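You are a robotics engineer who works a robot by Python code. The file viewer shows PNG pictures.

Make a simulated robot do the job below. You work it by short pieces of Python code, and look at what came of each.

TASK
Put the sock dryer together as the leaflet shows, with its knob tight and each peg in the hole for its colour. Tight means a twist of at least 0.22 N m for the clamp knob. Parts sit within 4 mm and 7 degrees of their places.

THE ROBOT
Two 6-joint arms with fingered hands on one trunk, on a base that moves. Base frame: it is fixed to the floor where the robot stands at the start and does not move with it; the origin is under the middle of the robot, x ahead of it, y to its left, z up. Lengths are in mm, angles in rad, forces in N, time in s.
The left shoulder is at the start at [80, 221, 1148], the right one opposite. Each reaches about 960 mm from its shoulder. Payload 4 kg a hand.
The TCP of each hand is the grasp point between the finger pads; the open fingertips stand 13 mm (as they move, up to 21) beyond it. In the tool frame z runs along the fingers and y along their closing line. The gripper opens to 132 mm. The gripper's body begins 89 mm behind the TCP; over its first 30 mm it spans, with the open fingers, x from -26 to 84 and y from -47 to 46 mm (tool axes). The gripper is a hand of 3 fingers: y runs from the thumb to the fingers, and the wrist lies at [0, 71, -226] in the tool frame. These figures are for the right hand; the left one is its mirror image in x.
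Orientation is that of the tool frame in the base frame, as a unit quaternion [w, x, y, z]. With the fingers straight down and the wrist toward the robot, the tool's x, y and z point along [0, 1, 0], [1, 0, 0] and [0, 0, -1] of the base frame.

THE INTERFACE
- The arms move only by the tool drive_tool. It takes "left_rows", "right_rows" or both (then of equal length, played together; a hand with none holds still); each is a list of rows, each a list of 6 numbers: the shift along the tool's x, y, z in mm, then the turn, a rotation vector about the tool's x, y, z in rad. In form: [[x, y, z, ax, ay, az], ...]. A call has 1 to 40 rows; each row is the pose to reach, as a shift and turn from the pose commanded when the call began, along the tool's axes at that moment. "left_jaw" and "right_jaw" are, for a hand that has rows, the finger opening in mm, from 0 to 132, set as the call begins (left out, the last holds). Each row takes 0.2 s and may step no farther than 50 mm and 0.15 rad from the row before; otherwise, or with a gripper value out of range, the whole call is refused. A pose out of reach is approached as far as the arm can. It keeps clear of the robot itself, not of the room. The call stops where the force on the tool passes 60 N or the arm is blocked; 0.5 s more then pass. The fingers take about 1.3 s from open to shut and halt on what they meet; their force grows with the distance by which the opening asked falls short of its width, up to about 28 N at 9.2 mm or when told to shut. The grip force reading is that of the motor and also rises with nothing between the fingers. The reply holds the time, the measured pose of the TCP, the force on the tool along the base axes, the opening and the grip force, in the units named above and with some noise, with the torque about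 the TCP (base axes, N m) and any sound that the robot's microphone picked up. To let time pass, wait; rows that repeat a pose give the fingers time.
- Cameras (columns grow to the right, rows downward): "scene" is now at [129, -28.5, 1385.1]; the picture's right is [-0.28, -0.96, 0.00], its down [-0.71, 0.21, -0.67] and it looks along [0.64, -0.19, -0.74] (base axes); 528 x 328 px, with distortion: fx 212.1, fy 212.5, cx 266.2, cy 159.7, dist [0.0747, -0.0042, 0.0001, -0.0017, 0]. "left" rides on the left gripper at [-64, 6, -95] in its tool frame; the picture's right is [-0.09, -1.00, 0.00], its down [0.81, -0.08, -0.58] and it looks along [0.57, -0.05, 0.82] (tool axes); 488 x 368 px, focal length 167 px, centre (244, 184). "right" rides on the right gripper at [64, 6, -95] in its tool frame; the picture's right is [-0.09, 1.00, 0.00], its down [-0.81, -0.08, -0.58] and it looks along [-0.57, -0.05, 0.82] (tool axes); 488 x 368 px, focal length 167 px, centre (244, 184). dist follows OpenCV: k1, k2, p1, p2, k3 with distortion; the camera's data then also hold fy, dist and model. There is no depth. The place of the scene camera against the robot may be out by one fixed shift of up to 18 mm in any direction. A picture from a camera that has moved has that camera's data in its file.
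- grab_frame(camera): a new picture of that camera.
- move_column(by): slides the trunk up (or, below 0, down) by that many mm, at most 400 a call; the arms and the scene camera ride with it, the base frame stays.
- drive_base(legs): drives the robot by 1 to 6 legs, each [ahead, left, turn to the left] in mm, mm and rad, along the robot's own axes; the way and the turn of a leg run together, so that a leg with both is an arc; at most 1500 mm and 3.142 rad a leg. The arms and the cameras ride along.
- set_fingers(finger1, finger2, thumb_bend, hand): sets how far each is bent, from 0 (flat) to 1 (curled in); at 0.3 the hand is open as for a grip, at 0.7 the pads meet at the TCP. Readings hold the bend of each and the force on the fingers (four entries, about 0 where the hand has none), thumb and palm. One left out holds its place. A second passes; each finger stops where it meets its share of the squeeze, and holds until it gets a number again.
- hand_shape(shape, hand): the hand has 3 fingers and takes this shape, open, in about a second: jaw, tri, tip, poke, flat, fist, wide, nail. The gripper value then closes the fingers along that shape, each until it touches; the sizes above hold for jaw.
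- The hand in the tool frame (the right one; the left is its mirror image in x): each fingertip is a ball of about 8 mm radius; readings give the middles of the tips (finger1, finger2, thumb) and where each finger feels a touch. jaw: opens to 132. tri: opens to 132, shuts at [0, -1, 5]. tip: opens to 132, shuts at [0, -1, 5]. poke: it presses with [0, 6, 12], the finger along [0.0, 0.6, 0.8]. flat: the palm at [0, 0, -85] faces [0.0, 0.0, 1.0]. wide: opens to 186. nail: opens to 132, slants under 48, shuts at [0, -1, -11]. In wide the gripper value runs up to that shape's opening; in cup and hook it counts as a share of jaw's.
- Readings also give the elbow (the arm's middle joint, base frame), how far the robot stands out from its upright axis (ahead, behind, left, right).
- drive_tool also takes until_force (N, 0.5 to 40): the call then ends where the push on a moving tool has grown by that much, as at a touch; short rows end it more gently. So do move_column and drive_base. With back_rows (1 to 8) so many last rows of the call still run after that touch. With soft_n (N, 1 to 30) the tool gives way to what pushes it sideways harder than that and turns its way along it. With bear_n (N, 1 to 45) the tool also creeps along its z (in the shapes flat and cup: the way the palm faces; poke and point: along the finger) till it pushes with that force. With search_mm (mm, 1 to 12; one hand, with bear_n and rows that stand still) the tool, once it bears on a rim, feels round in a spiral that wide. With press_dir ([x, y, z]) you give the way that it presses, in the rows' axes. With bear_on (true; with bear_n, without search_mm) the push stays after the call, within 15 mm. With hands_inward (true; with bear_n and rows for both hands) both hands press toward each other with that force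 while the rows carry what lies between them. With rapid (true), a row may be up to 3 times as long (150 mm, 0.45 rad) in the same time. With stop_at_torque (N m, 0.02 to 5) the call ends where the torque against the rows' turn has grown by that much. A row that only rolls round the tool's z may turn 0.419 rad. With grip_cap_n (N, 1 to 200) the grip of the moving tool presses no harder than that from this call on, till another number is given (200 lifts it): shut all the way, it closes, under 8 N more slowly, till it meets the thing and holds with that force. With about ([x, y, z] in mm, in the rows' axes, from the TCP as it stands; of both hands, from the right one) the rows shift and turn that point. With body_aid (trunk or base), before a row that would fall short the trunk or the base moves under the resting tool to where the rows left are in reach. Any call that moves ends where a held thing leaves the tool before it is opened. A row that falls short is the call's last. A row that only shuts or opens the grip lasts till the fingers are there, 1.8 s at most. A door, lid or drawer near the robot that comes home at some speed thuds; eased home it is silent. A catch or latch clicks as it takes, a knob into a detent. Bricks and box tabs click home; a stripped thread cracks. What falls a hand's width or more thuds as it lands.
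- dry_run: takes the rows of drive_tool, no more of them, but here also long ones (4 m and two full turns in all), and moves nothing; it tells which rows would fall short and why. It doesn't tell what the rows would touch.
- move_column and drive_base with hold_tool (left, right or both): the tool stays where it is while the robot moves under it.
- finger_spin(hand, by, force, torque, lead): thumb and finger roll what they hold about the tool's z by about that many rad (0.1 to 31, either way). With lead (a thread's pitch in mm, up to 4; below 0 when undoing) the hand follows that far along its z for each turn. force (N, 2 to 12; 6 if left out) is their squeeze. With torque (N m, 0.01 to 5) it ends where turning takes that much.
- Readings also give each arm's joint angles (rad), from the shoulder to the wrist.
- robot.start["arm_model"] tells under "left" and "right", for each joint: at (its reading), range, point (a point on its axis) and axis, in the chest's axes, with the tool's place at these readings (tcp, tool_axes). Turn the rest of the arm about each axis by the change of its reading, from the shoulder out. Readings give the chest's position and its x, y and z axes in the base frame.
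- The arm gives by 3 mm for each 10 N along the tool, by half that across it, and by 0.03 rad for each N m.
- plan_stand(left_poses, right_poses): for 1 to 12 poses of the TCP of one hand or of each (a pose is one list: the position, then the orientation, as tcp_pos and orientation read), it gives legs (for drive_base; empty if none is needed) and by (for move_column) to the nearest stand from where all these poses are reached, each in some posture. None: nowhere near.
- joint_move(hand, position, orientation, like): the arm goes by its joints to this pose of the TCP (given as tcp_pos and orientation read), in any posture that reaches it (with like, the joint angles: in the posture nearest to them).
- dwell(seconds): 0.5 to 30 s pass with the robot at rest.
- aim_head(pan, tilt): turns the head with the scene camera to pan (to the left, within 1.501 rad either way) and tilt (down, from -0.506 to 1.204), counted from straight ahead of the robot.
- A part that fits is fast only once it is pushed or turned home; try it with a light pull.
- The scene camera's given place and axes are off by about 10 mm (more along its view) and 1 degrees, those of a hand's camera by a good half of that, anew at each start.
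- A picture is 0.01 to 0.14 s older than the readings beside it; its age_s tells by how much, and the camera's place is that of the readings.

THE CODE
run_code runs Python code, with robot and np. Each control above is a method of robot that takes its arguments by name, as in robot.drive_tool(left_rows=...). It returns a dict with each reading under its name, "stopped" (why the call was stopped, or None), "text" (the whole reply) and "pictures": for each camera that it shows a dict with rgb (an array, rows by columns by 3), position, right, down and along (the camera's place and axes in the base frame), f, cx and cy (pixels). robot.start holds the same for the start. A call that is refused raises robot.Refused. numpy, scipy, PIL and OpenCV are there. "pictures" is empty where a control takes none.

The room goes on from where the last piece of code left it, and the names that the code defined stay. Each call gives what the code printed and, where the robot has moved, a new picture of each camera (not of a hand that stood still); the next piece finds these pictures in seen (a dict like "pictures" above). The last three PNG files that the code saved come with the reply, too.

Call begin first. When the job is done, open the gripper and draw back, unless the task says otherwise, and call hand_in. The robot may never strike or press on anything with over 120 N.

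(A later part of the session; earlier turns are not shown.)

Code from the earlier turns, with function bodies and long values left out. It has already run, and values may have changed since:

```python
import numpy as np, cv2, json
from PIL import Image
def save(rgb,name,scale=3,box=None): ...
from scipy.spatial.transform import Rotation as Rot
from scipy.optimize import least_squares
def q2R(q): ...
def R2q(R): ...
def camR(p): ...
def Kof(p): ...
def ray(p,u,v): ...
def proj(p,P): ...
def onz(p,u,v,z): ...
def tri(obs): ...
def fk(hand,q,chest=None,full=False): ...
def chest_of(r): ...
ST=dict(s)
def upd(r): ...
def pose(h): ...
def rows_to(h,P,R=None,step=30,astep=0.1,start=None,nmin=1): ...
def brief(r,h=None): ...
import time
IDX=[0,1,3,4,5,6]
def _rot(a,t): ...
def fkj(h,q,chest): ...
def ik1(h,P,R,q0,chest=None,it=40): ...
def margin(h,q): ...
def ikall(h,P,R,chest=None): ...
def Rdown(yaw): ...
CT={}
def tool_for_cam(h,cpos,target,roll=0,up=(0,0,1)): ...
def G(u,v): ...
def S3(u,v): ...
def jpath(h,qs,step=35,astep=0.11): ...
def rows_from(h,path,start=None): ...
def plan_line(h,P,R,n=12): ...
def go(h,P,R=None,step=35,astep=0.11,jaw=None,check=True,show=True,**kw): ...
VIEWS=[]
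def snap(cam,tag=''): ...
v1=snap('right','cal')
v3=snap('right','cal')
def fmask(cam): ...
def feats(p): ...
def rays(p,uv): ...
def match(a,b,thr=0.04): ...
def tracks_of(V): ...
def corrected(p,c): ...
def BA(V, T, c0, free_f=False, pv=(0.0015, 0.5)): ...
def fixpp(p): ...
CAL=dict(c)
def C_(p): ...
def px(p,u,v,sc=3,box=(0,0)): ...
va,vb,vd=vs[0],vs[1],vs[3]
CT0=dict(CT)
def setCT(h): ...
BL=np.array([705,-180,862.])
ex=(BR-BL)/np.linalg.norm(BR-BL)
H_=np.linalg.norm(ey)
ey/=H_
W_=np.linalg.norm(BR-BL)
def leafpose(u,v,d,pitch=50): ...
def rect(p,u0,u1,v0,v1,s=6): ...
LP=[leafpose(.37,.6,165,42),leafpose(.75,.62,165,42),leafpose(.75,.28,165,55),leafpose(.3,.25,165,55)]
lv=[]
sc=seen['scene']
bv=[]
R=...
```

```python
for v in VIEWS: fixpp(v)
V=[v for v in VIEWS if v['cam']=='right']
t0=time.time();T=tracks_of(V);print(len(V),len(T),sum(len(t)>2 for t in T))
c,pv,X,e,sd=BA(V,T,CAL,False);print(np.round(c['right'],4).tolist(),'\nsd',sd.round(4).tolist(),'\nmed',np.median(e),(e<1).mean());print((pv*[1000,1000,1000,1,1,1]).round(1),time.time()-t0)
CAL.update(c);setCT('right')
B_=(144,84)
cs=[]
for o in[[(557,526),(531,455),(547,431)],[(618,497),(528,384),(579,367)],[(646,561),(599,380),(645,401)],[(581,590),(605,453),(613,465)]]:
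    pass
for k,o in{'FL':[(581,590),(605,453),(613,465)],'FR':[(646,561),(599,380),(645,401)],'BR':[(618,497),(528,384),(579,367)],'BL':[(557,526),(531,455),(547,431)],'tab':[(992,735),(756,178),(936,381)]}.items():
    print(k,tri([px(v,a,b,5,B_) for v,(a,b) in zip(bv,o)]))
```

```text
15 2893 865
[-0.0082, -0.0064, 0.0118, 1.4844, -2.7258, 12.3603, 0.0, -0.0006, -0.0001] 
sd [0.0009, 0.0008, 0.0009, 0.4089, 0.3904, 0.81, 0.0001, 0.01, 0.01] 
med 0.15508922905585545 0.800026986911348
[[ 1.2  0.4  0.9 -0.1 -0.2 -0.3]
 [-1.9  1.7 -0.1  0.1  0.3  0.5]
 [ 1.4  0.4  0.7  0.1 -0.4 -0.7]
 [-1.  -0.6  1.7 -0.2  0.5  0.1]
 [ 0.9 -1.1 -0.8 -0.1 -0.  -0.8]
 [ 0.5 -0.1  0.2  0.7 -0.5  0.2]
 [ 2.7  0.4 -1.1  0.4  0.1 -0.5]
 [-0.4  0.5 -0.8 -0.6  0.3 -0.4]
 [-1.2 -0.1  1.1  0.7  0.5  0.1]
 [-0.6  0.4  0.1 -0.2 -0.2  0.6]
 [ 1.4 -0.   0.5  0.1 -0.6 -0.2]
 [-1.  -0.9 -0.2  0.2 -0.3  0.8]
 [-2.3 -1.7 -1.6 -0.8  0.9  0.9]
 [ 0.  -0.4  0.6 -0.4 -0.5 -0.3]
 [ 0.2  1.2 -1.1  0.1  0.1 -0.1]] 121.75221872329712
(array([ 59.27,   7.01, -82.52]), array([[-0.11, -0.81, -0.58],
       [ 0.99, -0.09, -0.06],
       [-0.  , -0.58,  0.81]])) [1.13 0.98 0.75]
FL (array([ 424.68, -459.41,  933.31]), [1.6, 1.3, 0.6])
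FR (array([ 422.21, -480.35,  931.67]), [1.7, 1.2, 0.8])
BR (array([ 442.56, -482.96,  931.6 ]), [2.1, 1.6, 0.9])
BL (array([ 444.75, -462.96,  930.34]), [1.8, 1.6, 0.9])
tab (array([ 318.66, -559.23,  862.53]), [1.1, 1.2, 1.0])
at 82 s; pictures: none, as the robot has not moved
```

```python
for v,d in zip(V,pv):
    Pf,Rf=fkj('right',v['q'],v['chest'])[:2]
    Rc=camR(v);
    print((v['tR'].T@(v['position']-v['tP'])).round(1),(Rot.from_matrix(CT0['right'][1].T@v['tR'].T@Rc).as_rotvec()*1000).round(1),'| fk-tcp',(Pf-v['tP']).round(1),(Rot.from_matrix(Rf@v['tR'].T).as_rotvec()*1000).round(1),'| cam-tcp world',(v['position']-v['tP']-v['tR']@np.array([64,6,-95])).round(1),'ba',(Rc@d[3:]).round(1))
```

```text
[ 62.2   5.9 -93.3] [-2.6 -0.7 -4.5] | fk-tcp [-0.  -0.3  2.2] [-2.1 -3.6  1. ] | cam-tcp world [ 1.6 -0.8 -1.7] ba [-0.1  0.2  0.3]
[ 64.6   7.1 -95.5] [-0.6 -0.7 -0.7] | fk-tcp [-1.6  0.1  1.9] [ 0.2 -1.4  1.8] | cam-tcp world [-0.3 -1.1  0.8] ba [ 0.1 -0.1 -0.6]
[ 64.1   5.  -93.9] [-3.9  0.7 -0.4] | fk-tcp [-0.8 -0.1  1.1] [ 0.4  0.4 -0.3] | cam-tcp world [ 1.5  0.4 -0.2] ba [-0.2 -0.1  0.7]
[ 65.    5.9 -94. ] [-1.4  1.9 -0.1] | fk-tcp [-0.7 -0.8  0.9] [-1.6 -1.2 -1.6] | cam-tcp world [ 1.3 -0.6  0.3] ba [-0.2  0.4 -0.2]
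[ 63.8   7.  -93. ] [-1.4  2.5 -2.3] | fk-tcp [-1.4 -0.5  0.3] [-1.6 -1.6  0.9] | cam-tcp world [ 0.4 -1.3 -1.7] ba [-0.2  0.   0.8]
[ 64.4   4.  -94.6] [-2.   1.7  0.3] | fk-tcp [-0.5  1.1  0.3] [ 0.1  1.  -0.9] | cam-tcp world [1.9 0.7 0.4] ba [-0.2 -0.7 -0.5]
[ 62.3   6.1 -94. ] [-2.2  1.   1.2] | fk-tcp [-2.3  1.9 -0. ] [-0.4 -2.   0.2] | cam-tcp world [ 0.2  0.7 -1.8] ba [-0.5 -0.1  0.4]
[ 65.4   6.5 -94.2] [-0.6 -1.3 -0.4] | fk-tcp [ 0.6 -1.2  2.1] [ 0.3 -2.   0.3] | cam-tcp world [ 0.5 -1.3  0.8] ba [0.  0.7 0.4]
[ 63.9   5.5 -93.7] [-0.8  0.6  0.1] | fk-tcp [0.  0.3 1. ] [ 1.8 -2.4 -1.6] | cam-tcp world [ 1.4  0.3 -0.3] ba [-0.4 -0.7 -0.4]
[ 64.4   6.  -95.1] [-3.6 -0.1 -0.3] | fk-tcp [-1.1  0.2  0.5] [1.  1.1 0.3] | cam-tcp world [-0.1  0.   0.4] ba [ 0.6  0.1 -0.3]
[ 63.5   5.1 -94.9] [ 0.9  0.1 -0.7] | fk-tcp [-0.4  1.   0.6] [ 1.6 -2.2 -0.2] | cam-tcp world [-0.   0.9 -0.6] ba [ 0.3 -0.1  0.5]
[ 63.6   6.8 -95.3] [-2.1 -0.4 -0.4] | fk-tcp [-0.8 -0.9  0.7] [ 1.8 -2.3  0.2] | cam-tcp world [-0.5 -0.8 -0.2] ba [ 0.7 -0.3 -0.5]
[ 66.7   8.1 -94. ] [-0.2 -0.6 -0.8] | fk-tcp [-0.3 -0.9  2.1] [-0.2 -2.   0.6] | cam-tcp world [ 1.4 -3.   1.2] ba [-0.2  1.1 -1. ]
[ 64.3   5.6 -94.4] [-0.3  0.4 -1.3] | fk-tcp [-0.2 -0.9  1.3] [-1.3 -4.3 -0.2] | cam-tcp world [ 0.2 -0.7 -0.4] ba [ 0.4 -0.5  0.3]
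[ 65.7   5.3 -93.1] [-2.4 -1.6 -0.9] | fk-tcp [ 1.2 -1.8  1.1] [ 0.  -2.8  1.3] | cam-tcp world [ 1.7 -2.1  0.1] ba [-0.2  0.1  0. ]
at 82 s; pictures: none, as the robot has not moved
```

```python
TH=-7.0
def Rg(yaw,tilt=0):  # fingers down, then tilted about tool y; tilt>0: z leans toward -x tool
    return Rdown(yaw)@_rot(np.array([0,1.,0]),np.radians(-tilt))
def chest_at(x,y,hd,z): return np.array([x,y,z],float),_rot(np.array([0,0,1.]),np.radians(hd))
def ik_br(h,P,R,ch,seeds=None):
    out=[]
    for sd_ in seeds or [[0,.3,0,1.3,-.4,-1.2,-2.4],[0,.3,0,1.3,.4,-1.2,2.4],[0,.3,0,1.3,0,-1.8,0],[0,.3,0,1.3,1,-1.5,1],[0,.3,0,1.3,-1,-1.5,-1]]:
        q,ok=ik1(h,np.array(P,float),R,sd_,ch,30)
        if ok and not any(np.abs(q-x).max()<.05 for x in out): out.append(q)
    return out
def show(qs): return [q[IDX].round(2).tolist() for q in qs]
print(Rg(173,25))
for z in(1200,1300,1400):
  for tilt in(0,20,30):
    ch=chest_at(0,0,0,z)
    print(z,tilt,'pole',show(ik_br('right',[826,-10,885],Rg(173,tilt),ch)),'far arm',show(ik_br('right',[768,150,900],Rg(173,tilt),ch)))
```

```text
[[-0.11 -0.99  0.05]
 [-0.9   0.12  0.42]
 [-0.42  0.   -0.91]]
1200 0 pole [[-0.31, 1.25, 0.4, -0.32, -1.03, -2.63]] far arm []
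1200 20 pole [[-0.21, 1.04, 0.79, 0.04, -1.07, -2.69]] far arm [[-0.46, 1.05, 0.83, -0.15, -1.12, -2.42]]
1200 30 pole [[-0.16, 0.98, 0.86, 0.22, -1.03, -2.7]] far arm [[-0.42, 0.95, 0.97, -0.0, -1.07, -2.41]]
1300 0 pole [] far arm []
1300 20 pole [[-0.21, 1.04, 0.51, 0.05, -0.78, -2.7]] far arm [[-0.46, 1.01, 0.61, -0.18, -0.87, -2.37]]
1300 30 pole [[-0.16, 0.97, 0.6, 0.28, -0.76, -2.78]] far arm [[-0.42, 0.9, 0.77, -0.0, -0.83, -2.41]]
1400 0 pole [] far arm []
1400 20 pole [] far arm []
1400 30 pole [] far arm []
at 82 s; pictures: none, as the robot has not moved
```

```python
def jgo(h,qs,dry=False,step=35,astep=0.12,**kw):
    path,qq=jpath(h,qs,step,astep)
    PP=np.array([p for p,_ in path]);print('n',len(path),'min',PP.min(0).round(0),'max',PP.max(0).round(0),'end',PP[-1].round(0))
    if dry: return path,qq
    ch=chest_of(ST)
    while path:
        seg,path=path[:38],path[38:]
        rows=rows_from(h,seg)
        d=robot.dry_run(**{h+'_rows':rows})['text']
        if not d.startswith('every'): print('DRY:',d);raise RuntimeError('not reachable')
        r=upd(robot.drive_tool(**{h+'_rows':rows},**kw))
        if r['stopped']:break
    brief(r,h);return r
jgo('right',[[0.1,0.45,1.85,0,-1.2,2.15],[0.0,0.45,1.85,0,-1.2,-2.4]],dry=True);
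```

```text
n 47 min [ 479. -408. 1041.] max [ 792. -142. 1307.] end [ 721. -160. 1166.]
at 82 s; pictures: none, as the robot has not moved
```

```python
jgo('right',[[0.0,0.3,2.1,0,-1.4,2.15],[-0.2,0.3,2.1,0,-1.4,-2.4]]);
```

```text
n 45 min [ 476. -400. 1045.] max [ 716.  -34. 1285.] end [ 610.  -52. 1152.]
DRY: right hand would fall short: row 33, 34, 35, 36, 37, 38 (row 33: joint 6 at its end (1 is at the shoulder); short by 7.0 mm and 2.513 rad; another posture of the arm reaches the last pose; with body_aid the robot looks for a place from which the rows are in reach)
right fingertips at the last pose, as now bent (base frame): [[592.0, 15.0, 1215.0], [604.0, 18.0, 1235.0], [698.0, -83.0, 1178.0]]
Traceback (most recent call last):
  File "code35", line 2, in <module>
    jgo('right',[[0.0,0.3,2.1,0,-1.4,2.15],[-0.2,0.3,2.1,0,-1.4,-2.4]]);
    ~~~^^^^^^^^^^^^^^^^^^^^^^^^^^^^^^^^^^^^^^^^^^^^^^^^^^^^^^^^^^^^^^^^
  File "code34", line 11, in jgo
    if not d.startswith('every'): print('DRY:',d);raise RuntimeError('not reachable')
                                                  ^^^^^^^^^^^^^^^^^^^^^^^^^^^^^^^^^^^
RuntimeError: not reachable
at 82 s; pictures: scene
```

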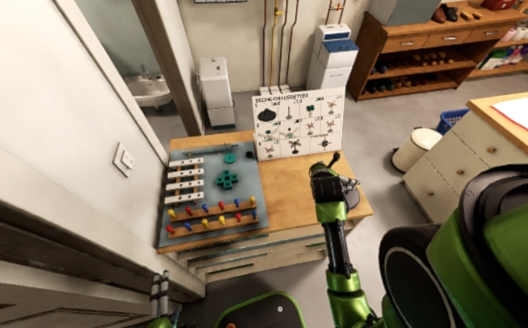

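```python
def run_path(h,path,show=True,**kw):
    while path:
        R0=pose(h)[1];n=0
        while n<min(38,len(path)) and Rot.from_matrix(R0.T@path[n][1]).magnitude()<2.0:n+=1
        seg,path=path[:n],path[n:]
        rows=rows_from(h,seg)
        d=robot.dry_run(**{h+'_rows':rows})['text']
        if not d.startswith('every'): print('DRY:',d);raise RuntimeError('not reachable')
        r=upd(robot.drive_tool(**{h+'_rows':rows},**kw))
        if r['stopped']:break
    if show or r['stopped']:brief(r,h)
    return r
def jgo(h,qs,dry=False,step=35,astep=0.11,**kw):
    path,qq=jpath(h,qs,step,astep)
    PP=np.array([p for p,_ in path]);print('n',len(path),'min',PP.min(0).round(0),'max',PP.max(0).round(0),'end',PP[-1].round(0))
    if dry: return path,qq
    return run_path(h,path,**kw)
jgo('right',[[0.0,0.3,2.1,0,-1.4,2.15],[-0.2,0.3,2.1,0,-1.4,-2.4]]);
```

```text
n 48 min [ 476. -400. 1045.] max [ 716.  -34. 1285.] end [ 610.  -52. 1152.]
right t 93.5 pos [608.8, -51.1, 1151.7] q [0.281, -0.563, 0.768, 0.119] F [-0.8, -0.7, -1.0] T [-0.05, -0.03, 0.01] open 131.8 gf 0.1 J [-0.201, 0.295, 0.0, 2.112, -0.002, -1.4, -2.405]
at 93 s; pictures: scene, right
```

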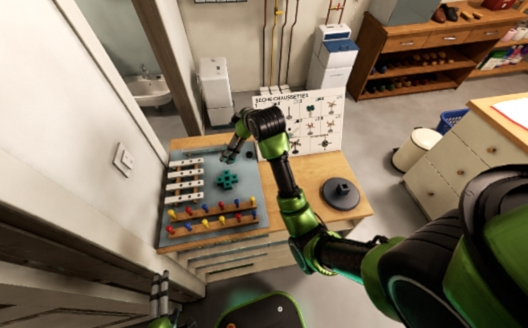

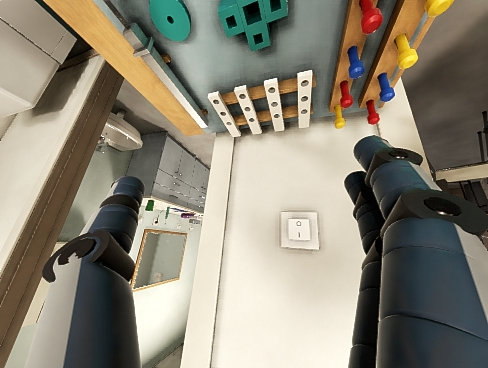

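```python
vw=snap('right','wall')
th=np.radians(TH);U=np.array([np.cos(th),np.sin(th),0]);Vv_=np.array([-np.sin(th),np.cos(th),0]);Z=np.array([0,0,1.])
def uvz(P): P=np.array(P,float);return np.stack([P@U,P@Vv_,P@Z],-1)
def xyz(u,v,z): return u*U+v*Vv_+z*Z
BOX={'table':([383,-520,0],[960,310,862]),'pegs':([425,-55,860],[545,290,960]),'wall':([250,315,0],[1100,500,2500]),'switch':([480,295,1040],[650,400,1200]),'base':([412,-490,860],[562,-340,935])}
def arm_spheres(h,q,ch=None):
    P,R,J,ps=fkj(h,q,ch or chest_of(ST));out=[]
    for t in np.linspace(0,1,6): out.append((ps[1]+(ps[2]-ps[1])*t,60,'upper'))
    out.append((ps[2],72,'elbow'))
    for t in np.linspace(0,1,4): out.append((ps[2]+(ps[3]-ps[2])*t,58,'fore'))
    for t in np.linspace(0,1,6): out.append((ps[3]+(ps[4]-ps[3])*t,45,'fore'))
    out.append((ps[4],55,'wrist'));out.append((ps[5],48,'wrist'));out.append((P+R@[0,0,-125],48,'palm'))
    out.append((P+R@[66*(1 if h=='right' else -1),6,-98],22,'cam'))
    return out
def clear(h,q,ch=None,skip=()):
    best={}
    for c,r,n in arm_spheres(h,q,ch):
        w=uvz(c)
        for k,(lo,hi) in BOX.items():
            if k in skip: continue
            d=np.linalg.norm(np.maximum(np.maximum(np.array(lo)-w,w-np.array(hi)),0))-r
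            if d<best.get(k,(1e9,))[0]:best[k]=(round(d),n)
        a=np.clip((c-BL)@ex,0,W_);b=np.clip((c-BL)@ey,0,H_);d=np.linalg.norm(c-(BL+a*ex+b*ey))-r
        if d<best.get('leaf',(1e9,))[0]:best['leaf']=(round(d),n)
    return best
def plan(h,P,R,n=10,ch=None,skip=(),q0=None,start=None):
    Pa,Ra=start or pose(h);q=np.array(ST[h+'_joint angles'] if q0 is None else q0);w=Rot.from_matrix(Ra.T@R).as_rotvec();mm=9;ok=True;best={}
    for t in np.linspace(0,1,n+1)[1:]:
        q,o=ik1(h,Pa+(np.array(P)-Pa)*t,Ra@Rot.from_rotvec(w*t).as_matrix(),q,ch);ok&=o;mm=min(mm,margin(h,q))
        for k,v in clear(h,q,ch,skip).items():
            if v[0]<best.get(k,(1e9,))[0]:best[k]=v
    return ok,round(mm,2),q.round(2).tolist(),{k:v for k,v in best.items() if v[0]<90}
print(uvz([433.5,-471.4,932]),uvz([318.7,-559,862]),uvz([826,-10,885]))
for P,R in[([620,0,1040],Rg(170,0)),([690,-20,1020],Rg(165,15)),([620,90,1020],Rg(173,25))]:
    print(plan('right',P,R))
```

```text
[ 487.72 -415.06  932.  ] [ 384.45 -515.99  862.  ] [821.06  90.74 885.  ]
(True, 0.41, [-0.46, 0.48, 0.0, 1.59, -0.39, -1.49, -2.6], {})
(True, 0.51, [-0.3, 0.53, 0.0, 1.43, -0.18, -1.25, -2.49], {})
(True, 0.5, [-0.46, 0.41, 0.0, 1.59, -0.09, -1.2, -2.41], {})
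at 94 s; pictures: scene
```

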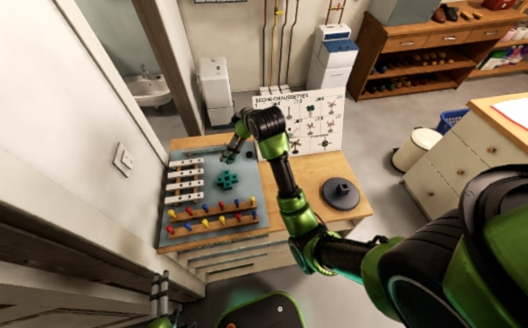

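```python
pv_=[]
for P,R in[([620,-10,1000],Rg(170,-10)),([620,90,1000],Rg(173,15)),([740,0,1000],Rg(170,15))]:
    print(plan('right',P,R));go('right',np.array(P,float),R,show=False);pv_.append(snap('right','parts'))
for v,n in zip(pv_,'abc'):save(v['rgb'],n+'.png',3)
```

```text
(True, 0.4, [-0.5, 0.5, 0.0, 1.44, -0.53, -1.45, -2.6], {})
(True, 0.41, [-0.51, 0.46, 0.0, 1.5, -0.23, -1.25, -2.42], {})
(True, 0.44, [-0.29, 0.68, 0.0, 1.12, -0.13, -1.07, -2.56], {})
at 100 s; pictures: scene, right, a.png, b.png, c.png
```

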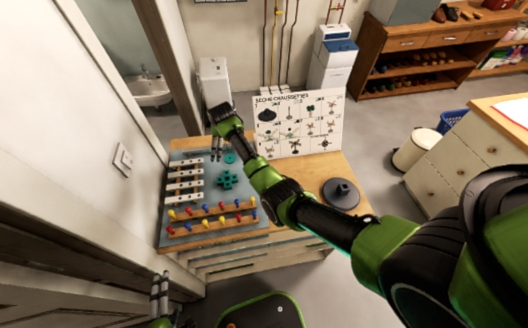

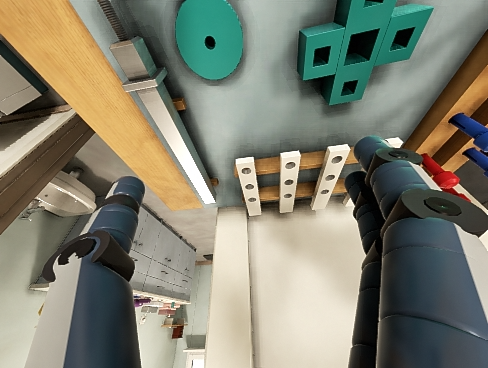

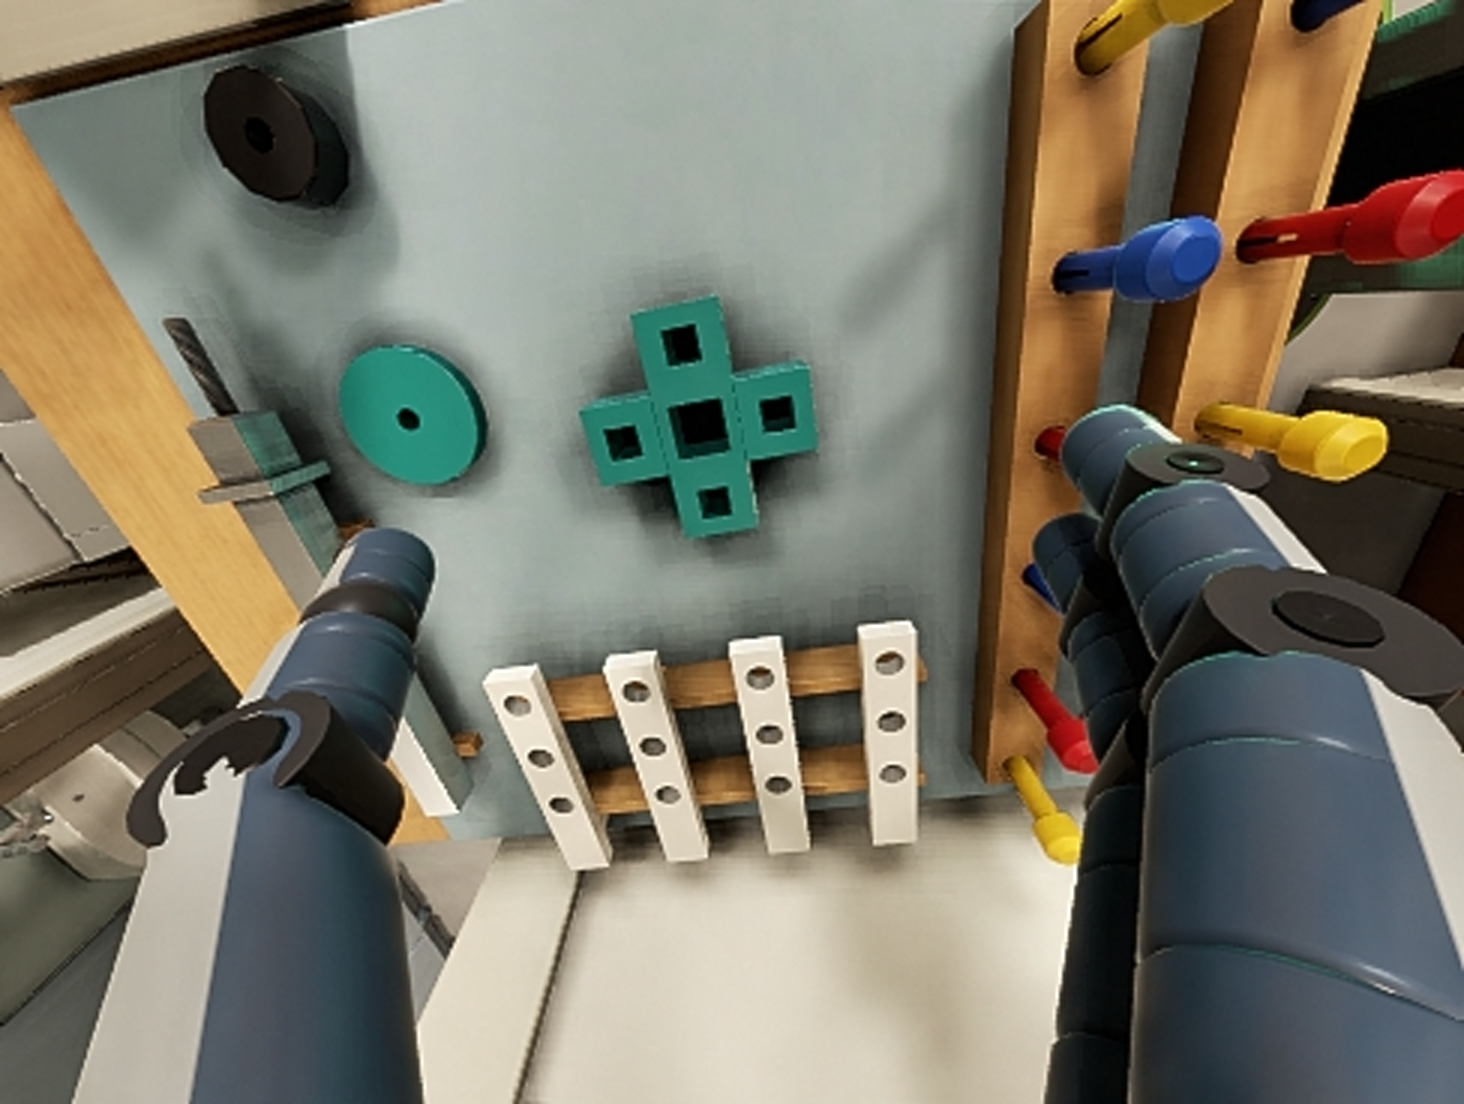

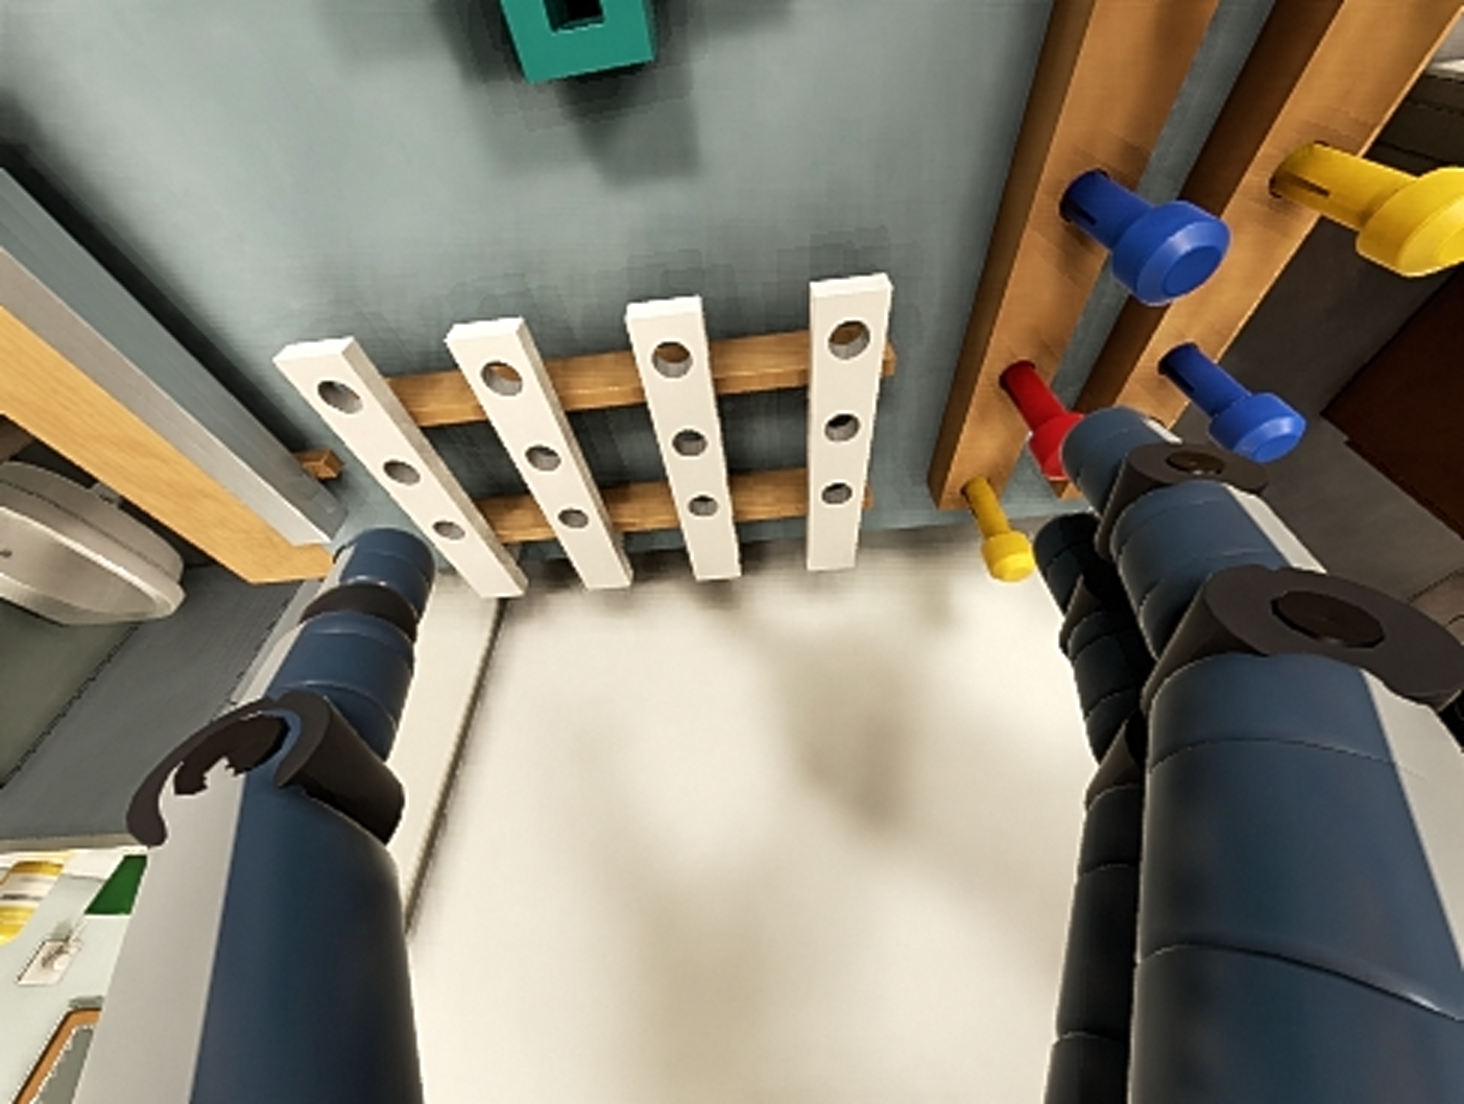

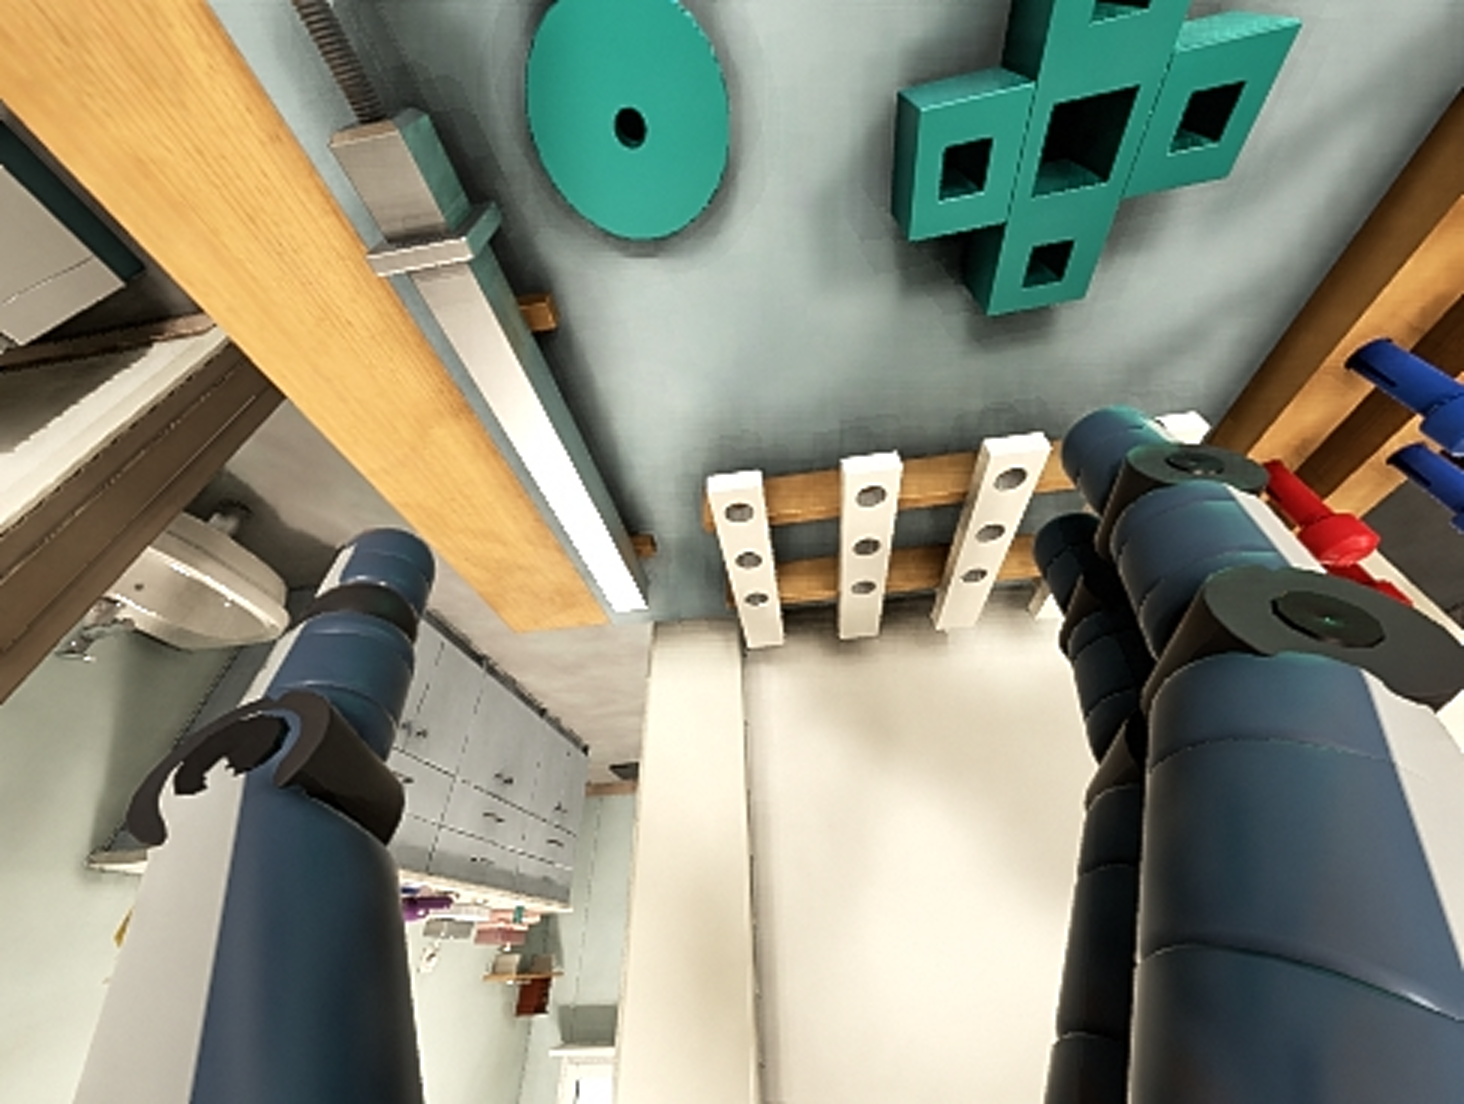

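```python
NOM={};FKB={}
def set_nom(h):
    Vs=[v for v in VIEWS if v['cam']==h]
    o=np.mean([v['tR'].T@(v['position']-v['tP']) for v in Vs],0);R=Rot.from_matrix([v['tR'].T@camR(v) for v in Vs]).mean().as_matrix()
    NOM[h]=(o,R)
    FKB[h]=np.mean([fkj(h,v['q'],v['chest'])[0]-v['tP'] for v in Vs],0)
    c=CAL.get(h,np.zeros(9));CT[h]=(o+R@c[3:6],R@Rot.from_rotvec(c[:3]).as_matrix());print(NOM[h][0],FKB[h],CT[h][0])
def best_tool(v):
    h=v['cam'];o,R=NOM[h];R2=camR(v)@R.T
    Rm=Rot.from_matrix([v['tR'],R2]).mean().as_matrix()
    P3=fkj(h,v['q'],v['chest'])[0]-FKB[h]
    return (v['tP']*0.4+(v['position']-Rm@o)*0.4+P3*0.2),Rm
def C_(p):
    if p['cam']=='scene' or p['cam'] not in NOM: fixpp(p);return corrected(p,CAL.get(p['cam'],np.zeros(9)))
    Pm,Rm=best_tool(p);o,R=CT[p['cam']];Rc=Rm@R
    return dict(rgb=p['rgb'],cam=p['cam'],position=Pm+Rm@o,right=Rc[:,0],down=Rc[:,1],along=Rc[:,2],f=p['f'],cx=243.5,cy=183.5)
set_nom('right')
p1,p2,p3=pv_
def T3(name,*o):
    X,e=tri([px(*x) for x in o]);print(name,uvz(X).round(1),e);return X
T3('hubC',(p1,698,428),(va,778,551),(vb,815,579),(v3,692,706),(p3,1084,140))
T3('hubR',(p1,681,345),(va,816,513),(vb,848,528),(v3,731,687))
T3('hubL',(p1,713,502),(va,738,592),(vb,771,628),(p3,1046,264))
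T3('hubFar',(p1,622,441),(va,741,514),(vb,761,541),(p3,964,168))
T3('hubNear',(p1,777,412),(va,816,593),(vb,861,621),(p3,1207,115))
T3('disc',(p1,408,419),(p3,630,127),(va,681,400),(vb,667,409))
T3('knob',(p1,260,134),(va,782,281),(vb,759,243),(vd,502,790))
T3('a1h3',(p1,889,661),(p2,848,339),(va,696,793),(vb,766,851))
T3('a1h2',(p1,891,720),(p2,842,427),(va,648,835),(vb,724,896))
T3('a1h1',(p1,892,772),(p2,836,492),(va,602,877),(vb,685,938))
T3('a4h3',(p1,516,705),(p2,339,396),(p3,739,512),(va,522,547),(vb,530,609))
T3('a4h1',(p1,561,804),(p2,448,530),(p3,756,598),(va,446,624),(vb,474,697))
T3('a1endF',(p1,872,844),(p2,807,571),(va,519,921),(vb,614,981))
T3('a1endN',(p1,916,842),(p2,856,568),(va,541,959),(vb,644,1013))
T3('poleBotTopFar',(p1,427,818),(p3,614,612),(v1,40,650))
T3('poleBotTopNear',(p1,459,812),(p3,645,607),(v1,40,655))
T3('poleTopFar',(p1,188,428),(p3,330,143),(vb,568,309))
T3('poleTopNear',(p1,232,418),(p3,398,129),(vb,592,321))
T3('collarFar',(p1,199,497),(p3,367,256),(vb,530,343))
T3('tip',(p1,176,321),(va,667,280),(vb,624,264),(v3,683,456))
T3('switch',(vw,299*3+1,230*3),(dict(seen['scene'],cam='scene'),124*3,160*3))
```

```text
[ 64.03   5.95 -94.56] [-0.71 -0.    1.22] [ 59.03   6.96 -82.88]
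hubC [630.   59.4 894.9] [1.0, 1.1, 1.9, 1.2, 0.2]
hubR [632.3  30.  887.4] [0.2, 1.2, 0.5, 0.9]
hubL [629.6  92.  894.3] [0.8, 0.7, 0.5, 0.6]
hubFar [661.2  61.  894.8] [0.6, 0.6, 0.4, 0.3]
hubNear [599.2  59.7 894.9] [0.9, 1.0, 0.6, 0.8]
disc [753.4  40.4 878.8] [0.1, 0.3, 0.4, 0.4]
knob [754.8 -54.  889.4] [0.2, 0.2, 0.4, 0.3]
a1h3 [562.6 176.5 905.6] [0.6, 0.2, 0.7, 0.4]
a1h2 [562.7 211.  907.1] [0.6, 0.3, 0.6, 0.4]
a1h1 [562.6 247.3 906.2] [0.3, 0.4, 0.2, 0.6]
a4h3 [741.8 175.9 905.7] [0.4, 0.8, 0.3, 0.2, 0.5]
a4h1 [742.  248.  905.2] [0.1, 0.3, 0.2, 0.2, 0.3]
a1endF [574.2 305.9 904.5] [0.7, 0.2, 0.2, 1.1]
a1endN [551.5 298.7 910.1] [0.4, 1.4, 1.0, 1.0]
poleBotTopFar [811.7 235.4 913.1] [2.9, 8.2, 7.1]
poleBotTopNear [808.7 255.3 897.1] [0.6, 1.3, 1.7]
poleTopFar [827.9  28.5 898.3] [0.1, 0.4, 0.3]
poleTopNear [808.6  27.3 899. ] [0.9, 0.9, 1.7]
collarFar [834.4  54.5 903.3] [0.4, 1.9, 1.9]
tip [821.2  -8.6 885.5] [0.2, 0.9, 0.6, 0.9]
switch [ 588.9  328.9 1160.8] [12.1, 12.1]
at 100 s; pictures: none, as the robot has not moved
```

```python
from scipy.ndimage import map_coordinates
def planeview(p,O,ax,ay,half,s=8,grid=10,marks=()):
    # picture of the plane through O; ax to the right, ay up
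    hx,hy=(half,half) if np.isscalar(half) else half
    a=np.arange(-hx,hx,1/s)+.5/s;b=-(np.arange(-hy,hy,1/s)+.5/s);A,B=np.meshgrid(a,b)
    c=C_(p) if 'tag' in p else p
    Pw=np.array(O)+A[...,None]*ax+B[...,None]*ay;Pc=(Pw-c['position'])@camR(c)
    if 'dist' in c: uv=proj(c,Pw.reshape(-1,3)).reshape(A.shape+(2,))
    else: uv=Pc[...,:2]/Pc[...,2:]*c['f']+[c['cx'],c['cy']]
    uv=uv.astype(np.float32)
    im=cv2.remap(np.array(p['rgb']),uv[...,0],uv[...,1],cv2.INTER_CUBIC)
    if grid:
        for i in np.arange(-(hx//grid)*grid,hx+.1,grid):
            for j in np.arange(-(hy//grid)*grid,hy+.1,grid):
                cv2.drawMarker(im,(int((i+hx)*s),int((hy-j)*s)),(255,0,255) if (i==0 and j==0) else (255,255,0),cv2.MARKER_CROSS,15 if(i==0 and j==0) else 5,1)
    return im
def ortho(p,u,v,z,half,s=8,grid=10): return planeview(p,xyz(u,v,z),-Vv_,U,half,s,grid)
def seg(a,b,n=None,trim=0.12):
    a=np.array(a,float);b=np.array(b,float);L=np.linalg.norm(b-a);n=n or max(3,int(L/2));t=np.linspace(trim,1-trim,n)[:,None]
    return a+(b-a)*t,np.tile((b-a)/L,(n,1))
def circ(c,r,n=24,a0=0,a1=360):
    t=np.radians(np.linspace(a0,a1,n,endpoint=(a1-a0)<360));return np.array(c,float)+r*np.c_[np.cos(t),np.sin(t),0*t],np.c_[-np.sin(t),np.cos(t),0*t]
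def sq(cx,cy,z,wx,wy=None):
    wy=wy or wx;c=[(cx-wx/2,cy-wy/2,z),(cx+wx/2,cy-wy/2,z),(cx+wx/2,cy+wy/2,z),(cx-wx/2,cy+wy/2,z)]
    return [seg(c[i],c[(i+1)%4],max(4,int(max(wx,wy)/2))) for i in range(4)]
def cat(L): return np.vstack([a for a,_ in L]),np.vstack([b for _,b in L])
def pj(c,P):
    Pc=(P-c['position'])@camR(c);return Pc[:,:2]/Pc[:,2:]*c['f']+[c['cx'],c['cy']]
def edgefit(cams,model,x0,prior,rng=(4,2.5,1.5,1.2),thr=10,masks=None,vis=None):
    # model(x,k)->(points,tangents) in the frame of cams[k]
    x=np.array(x0,float);x0=x.copy();prior=np.array(prior,float)
    ims=[cv2.GaussianBlur(np.array(c['rgb']).astype(np.float32),(0,0),0.6) for c in cams]
    for rg in rng:
        obs=[]
        for k,c in enumerate(cams):
            P,Tn=model(x,k);uv=pj(c,P);t=pj(c,P+Tn*.1)-uv;t/=np.linalg.norm(t,axis=1,keepdims=True);n=np.c_[-t[:,1],t[:,0]]
            ss=np.arange(-rg,rg+.01,0.1);Q=uv[:,None]+ss[None,:,None]*n[:,None]
            def smp(Q): return np.stack([map_coordinates(ims[k][...,ch],[Q[...,1],Q[...,0]],order=3,mode='nearest') for ch in range(3)],-1)
            gm=np.linalg.norm(smp(Q+.4*n[:,None])-smp(Q-.4*n[:,None]),axis=-1)/.8
            lm=np.zeros_like(gm,bool);lm[:,1:-1]=(gm[:,1:-1]>=gm[:,:-2])&(gm[:,1:-1]>=gm[:,2:])
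            sc_=np.where(lm,gm*np.exp(-.5*(ss/rg)**2),0);j=sc_.argmax(1);ok=sc_.max(1)>thr
            ok&=(uv[:,0]>3)&(uv[:,0]<484)&(uv[:,1]>3)&(uv[:,1]<364)
            if masks is not None and masks[k] is not None:
                ok&=masks[k][np.clip(uv[:,1].round().astype(int),0,367),np.clip(uv[:,0].round().astype(int),0,487)]>0
            obs.append((Q[np.arange(len(j)),j],n,ok))
        def res(x):
            out=[]
            for k,c in enumerate(cams):
                q,n,ok=obs[k];out.append((((pj(c,model(x,k)[0])-q)*n).sum(1))[ok])
            e=np.concatenate(out);return np.r_[e/np.sqrt(1+(e/(rg/3))**2)/0.5,(x-x0)/prior]
        o=least_squares(res,x,x_scale=np.minimum(prior,1));x=o.x
    e=res(x)[:-len(x)]*.5;sd=np.sqrt(np.diag(np.linalg.inv(o.jac.T@o.jac)))
    return x,dict(n=len(e),tot=sum(len(o_[2]) for o_ in obs),rms=round(float(np.sqrt((e**2).mean())),2),sd=sd.round(2).tolist())
def overlay(c,P,size=700,pad=12,box=None,col=(255,0,255)):
    uv=pj(c,P)
    if box is None:
        lo=np.clip(uv.min(0)-pad,0,None).astype(int);hi=np.minimum(uv.max(0)+pad,[488,368]).astype(int);box=[*lo,*hi]
    im=np.array(c['rgb'])[box[1]:box[3],box[0]:box[2]];s_=size/max(im.shape[:2]);im=cv2.resize(im,None,fx=s_,fy=s_,interpolation=cv2.INTER_CUBIC)
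    for u,v in uv: cv2.circle(im,(int(round(((u-box[0]+.5)*s_-.5)*16)),int(round(((v-box[1]+.5)*s_-.5)*16))),22,col,-1,cv2.LINE_AA,4)
    return im
def mosaic(ims,name,cols=None):
    cols=cols or len(ims);H=max(i.shape[0] for i in ims);W=max(i.shape[1] for i in ims);rows=-(-len(ims)//cols)
    out=np.zeros((H*rows,W*cols,3),np.uint8)
    for k,i in enumerate(ims): out[k//cols*H:k//cols*H+i.shape[0],k%cols*W:k%cols*W+i.shape[1]]=i
    Image.fromarray(out).save(name)
def Rz(d): return _rot(Z,np.radians(d))
def place(L,O,R):
    P,T_=cat(L);return P@R.T+O,T_@R.T
def hubm(d=31,hc=21,hs=13,w=31,L=46.5):
    E=sq(0,0,0,hc)
    for a in range(4):
        R=Rz(90*a);E2=sq(d,0,0,hs)+[seg((L,-w/2,0),(L,w/2,0)),seg((w/2+2,w/2,0),(L,w/2,0)),seg((w/2+2,-w/2,0),(L,-w/2,0))]
        E+=[(p@R.T,t@R.T) for p,t in E2]
    return E
def fixn(L,ref): return L
def seg(a,b,n=None,trim=0.12):
    a=np.array(a,float);b=np.array(b,float);L=np.linalg.norm(b-a);n=n or 8;t=np.linspace(trim,1-trim,n)[:,None]
    return a+(b-a)*t,np.tile((b-a)/L,(n,1))
def sq(cx,cy,z,wx,wy=None,n=5):
    wy=wy or wx;c=[(cx-wx/2,cy-wy/2,z),(cx+wx/2,cy-wy/2,z),(cx+wx/2,cy+wy/2,z),(cx-wx/2,cy+wy/2,z)]
    return [seg(c[i],c[(i+1)%4],n) for i in range(4)]
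cams=[C_(v) for v in(p1,p3,va,vb)]
hm=lambda x,k: place(hubm(*x[4:]),xyz(*x[:3]),Rz(TH+x[3]))
x,info=edgefit(cams,hm,[630,60,895,0,31,21,13,31,46.5],[5,5,5,5,3,3,3,3,3]);print(x,info);HUB=x
mosaic([overlay(c,hm(x,0)[0]) for c in cams[:2]],'a.png')
mosaic([ortho(p3,818,140,898.5,(140,30),5),ortho(vb,818,140,898.5,(140,30),5),ortho(p1,818,140,898.5,(140,30),5)],'b.png',1)
mosaic([ortho(p2,650,230,906,(90,110),4),ortho(p1,650,230,906,(90,110),4)],'c.png')
```

```text
[630.18  60.69 895.02   1.43  30.87  20.83  12.46  31.7   44.64] {'n': 749, 'tot': 784, 'rms': 0.2, 'sd': [0.04, 0.06, 0.11, 0.08, 0.07, 0.17, 0.1, 0.12, 0.08]}
at 100 s; pictures: a.png, b.png, c.png
```

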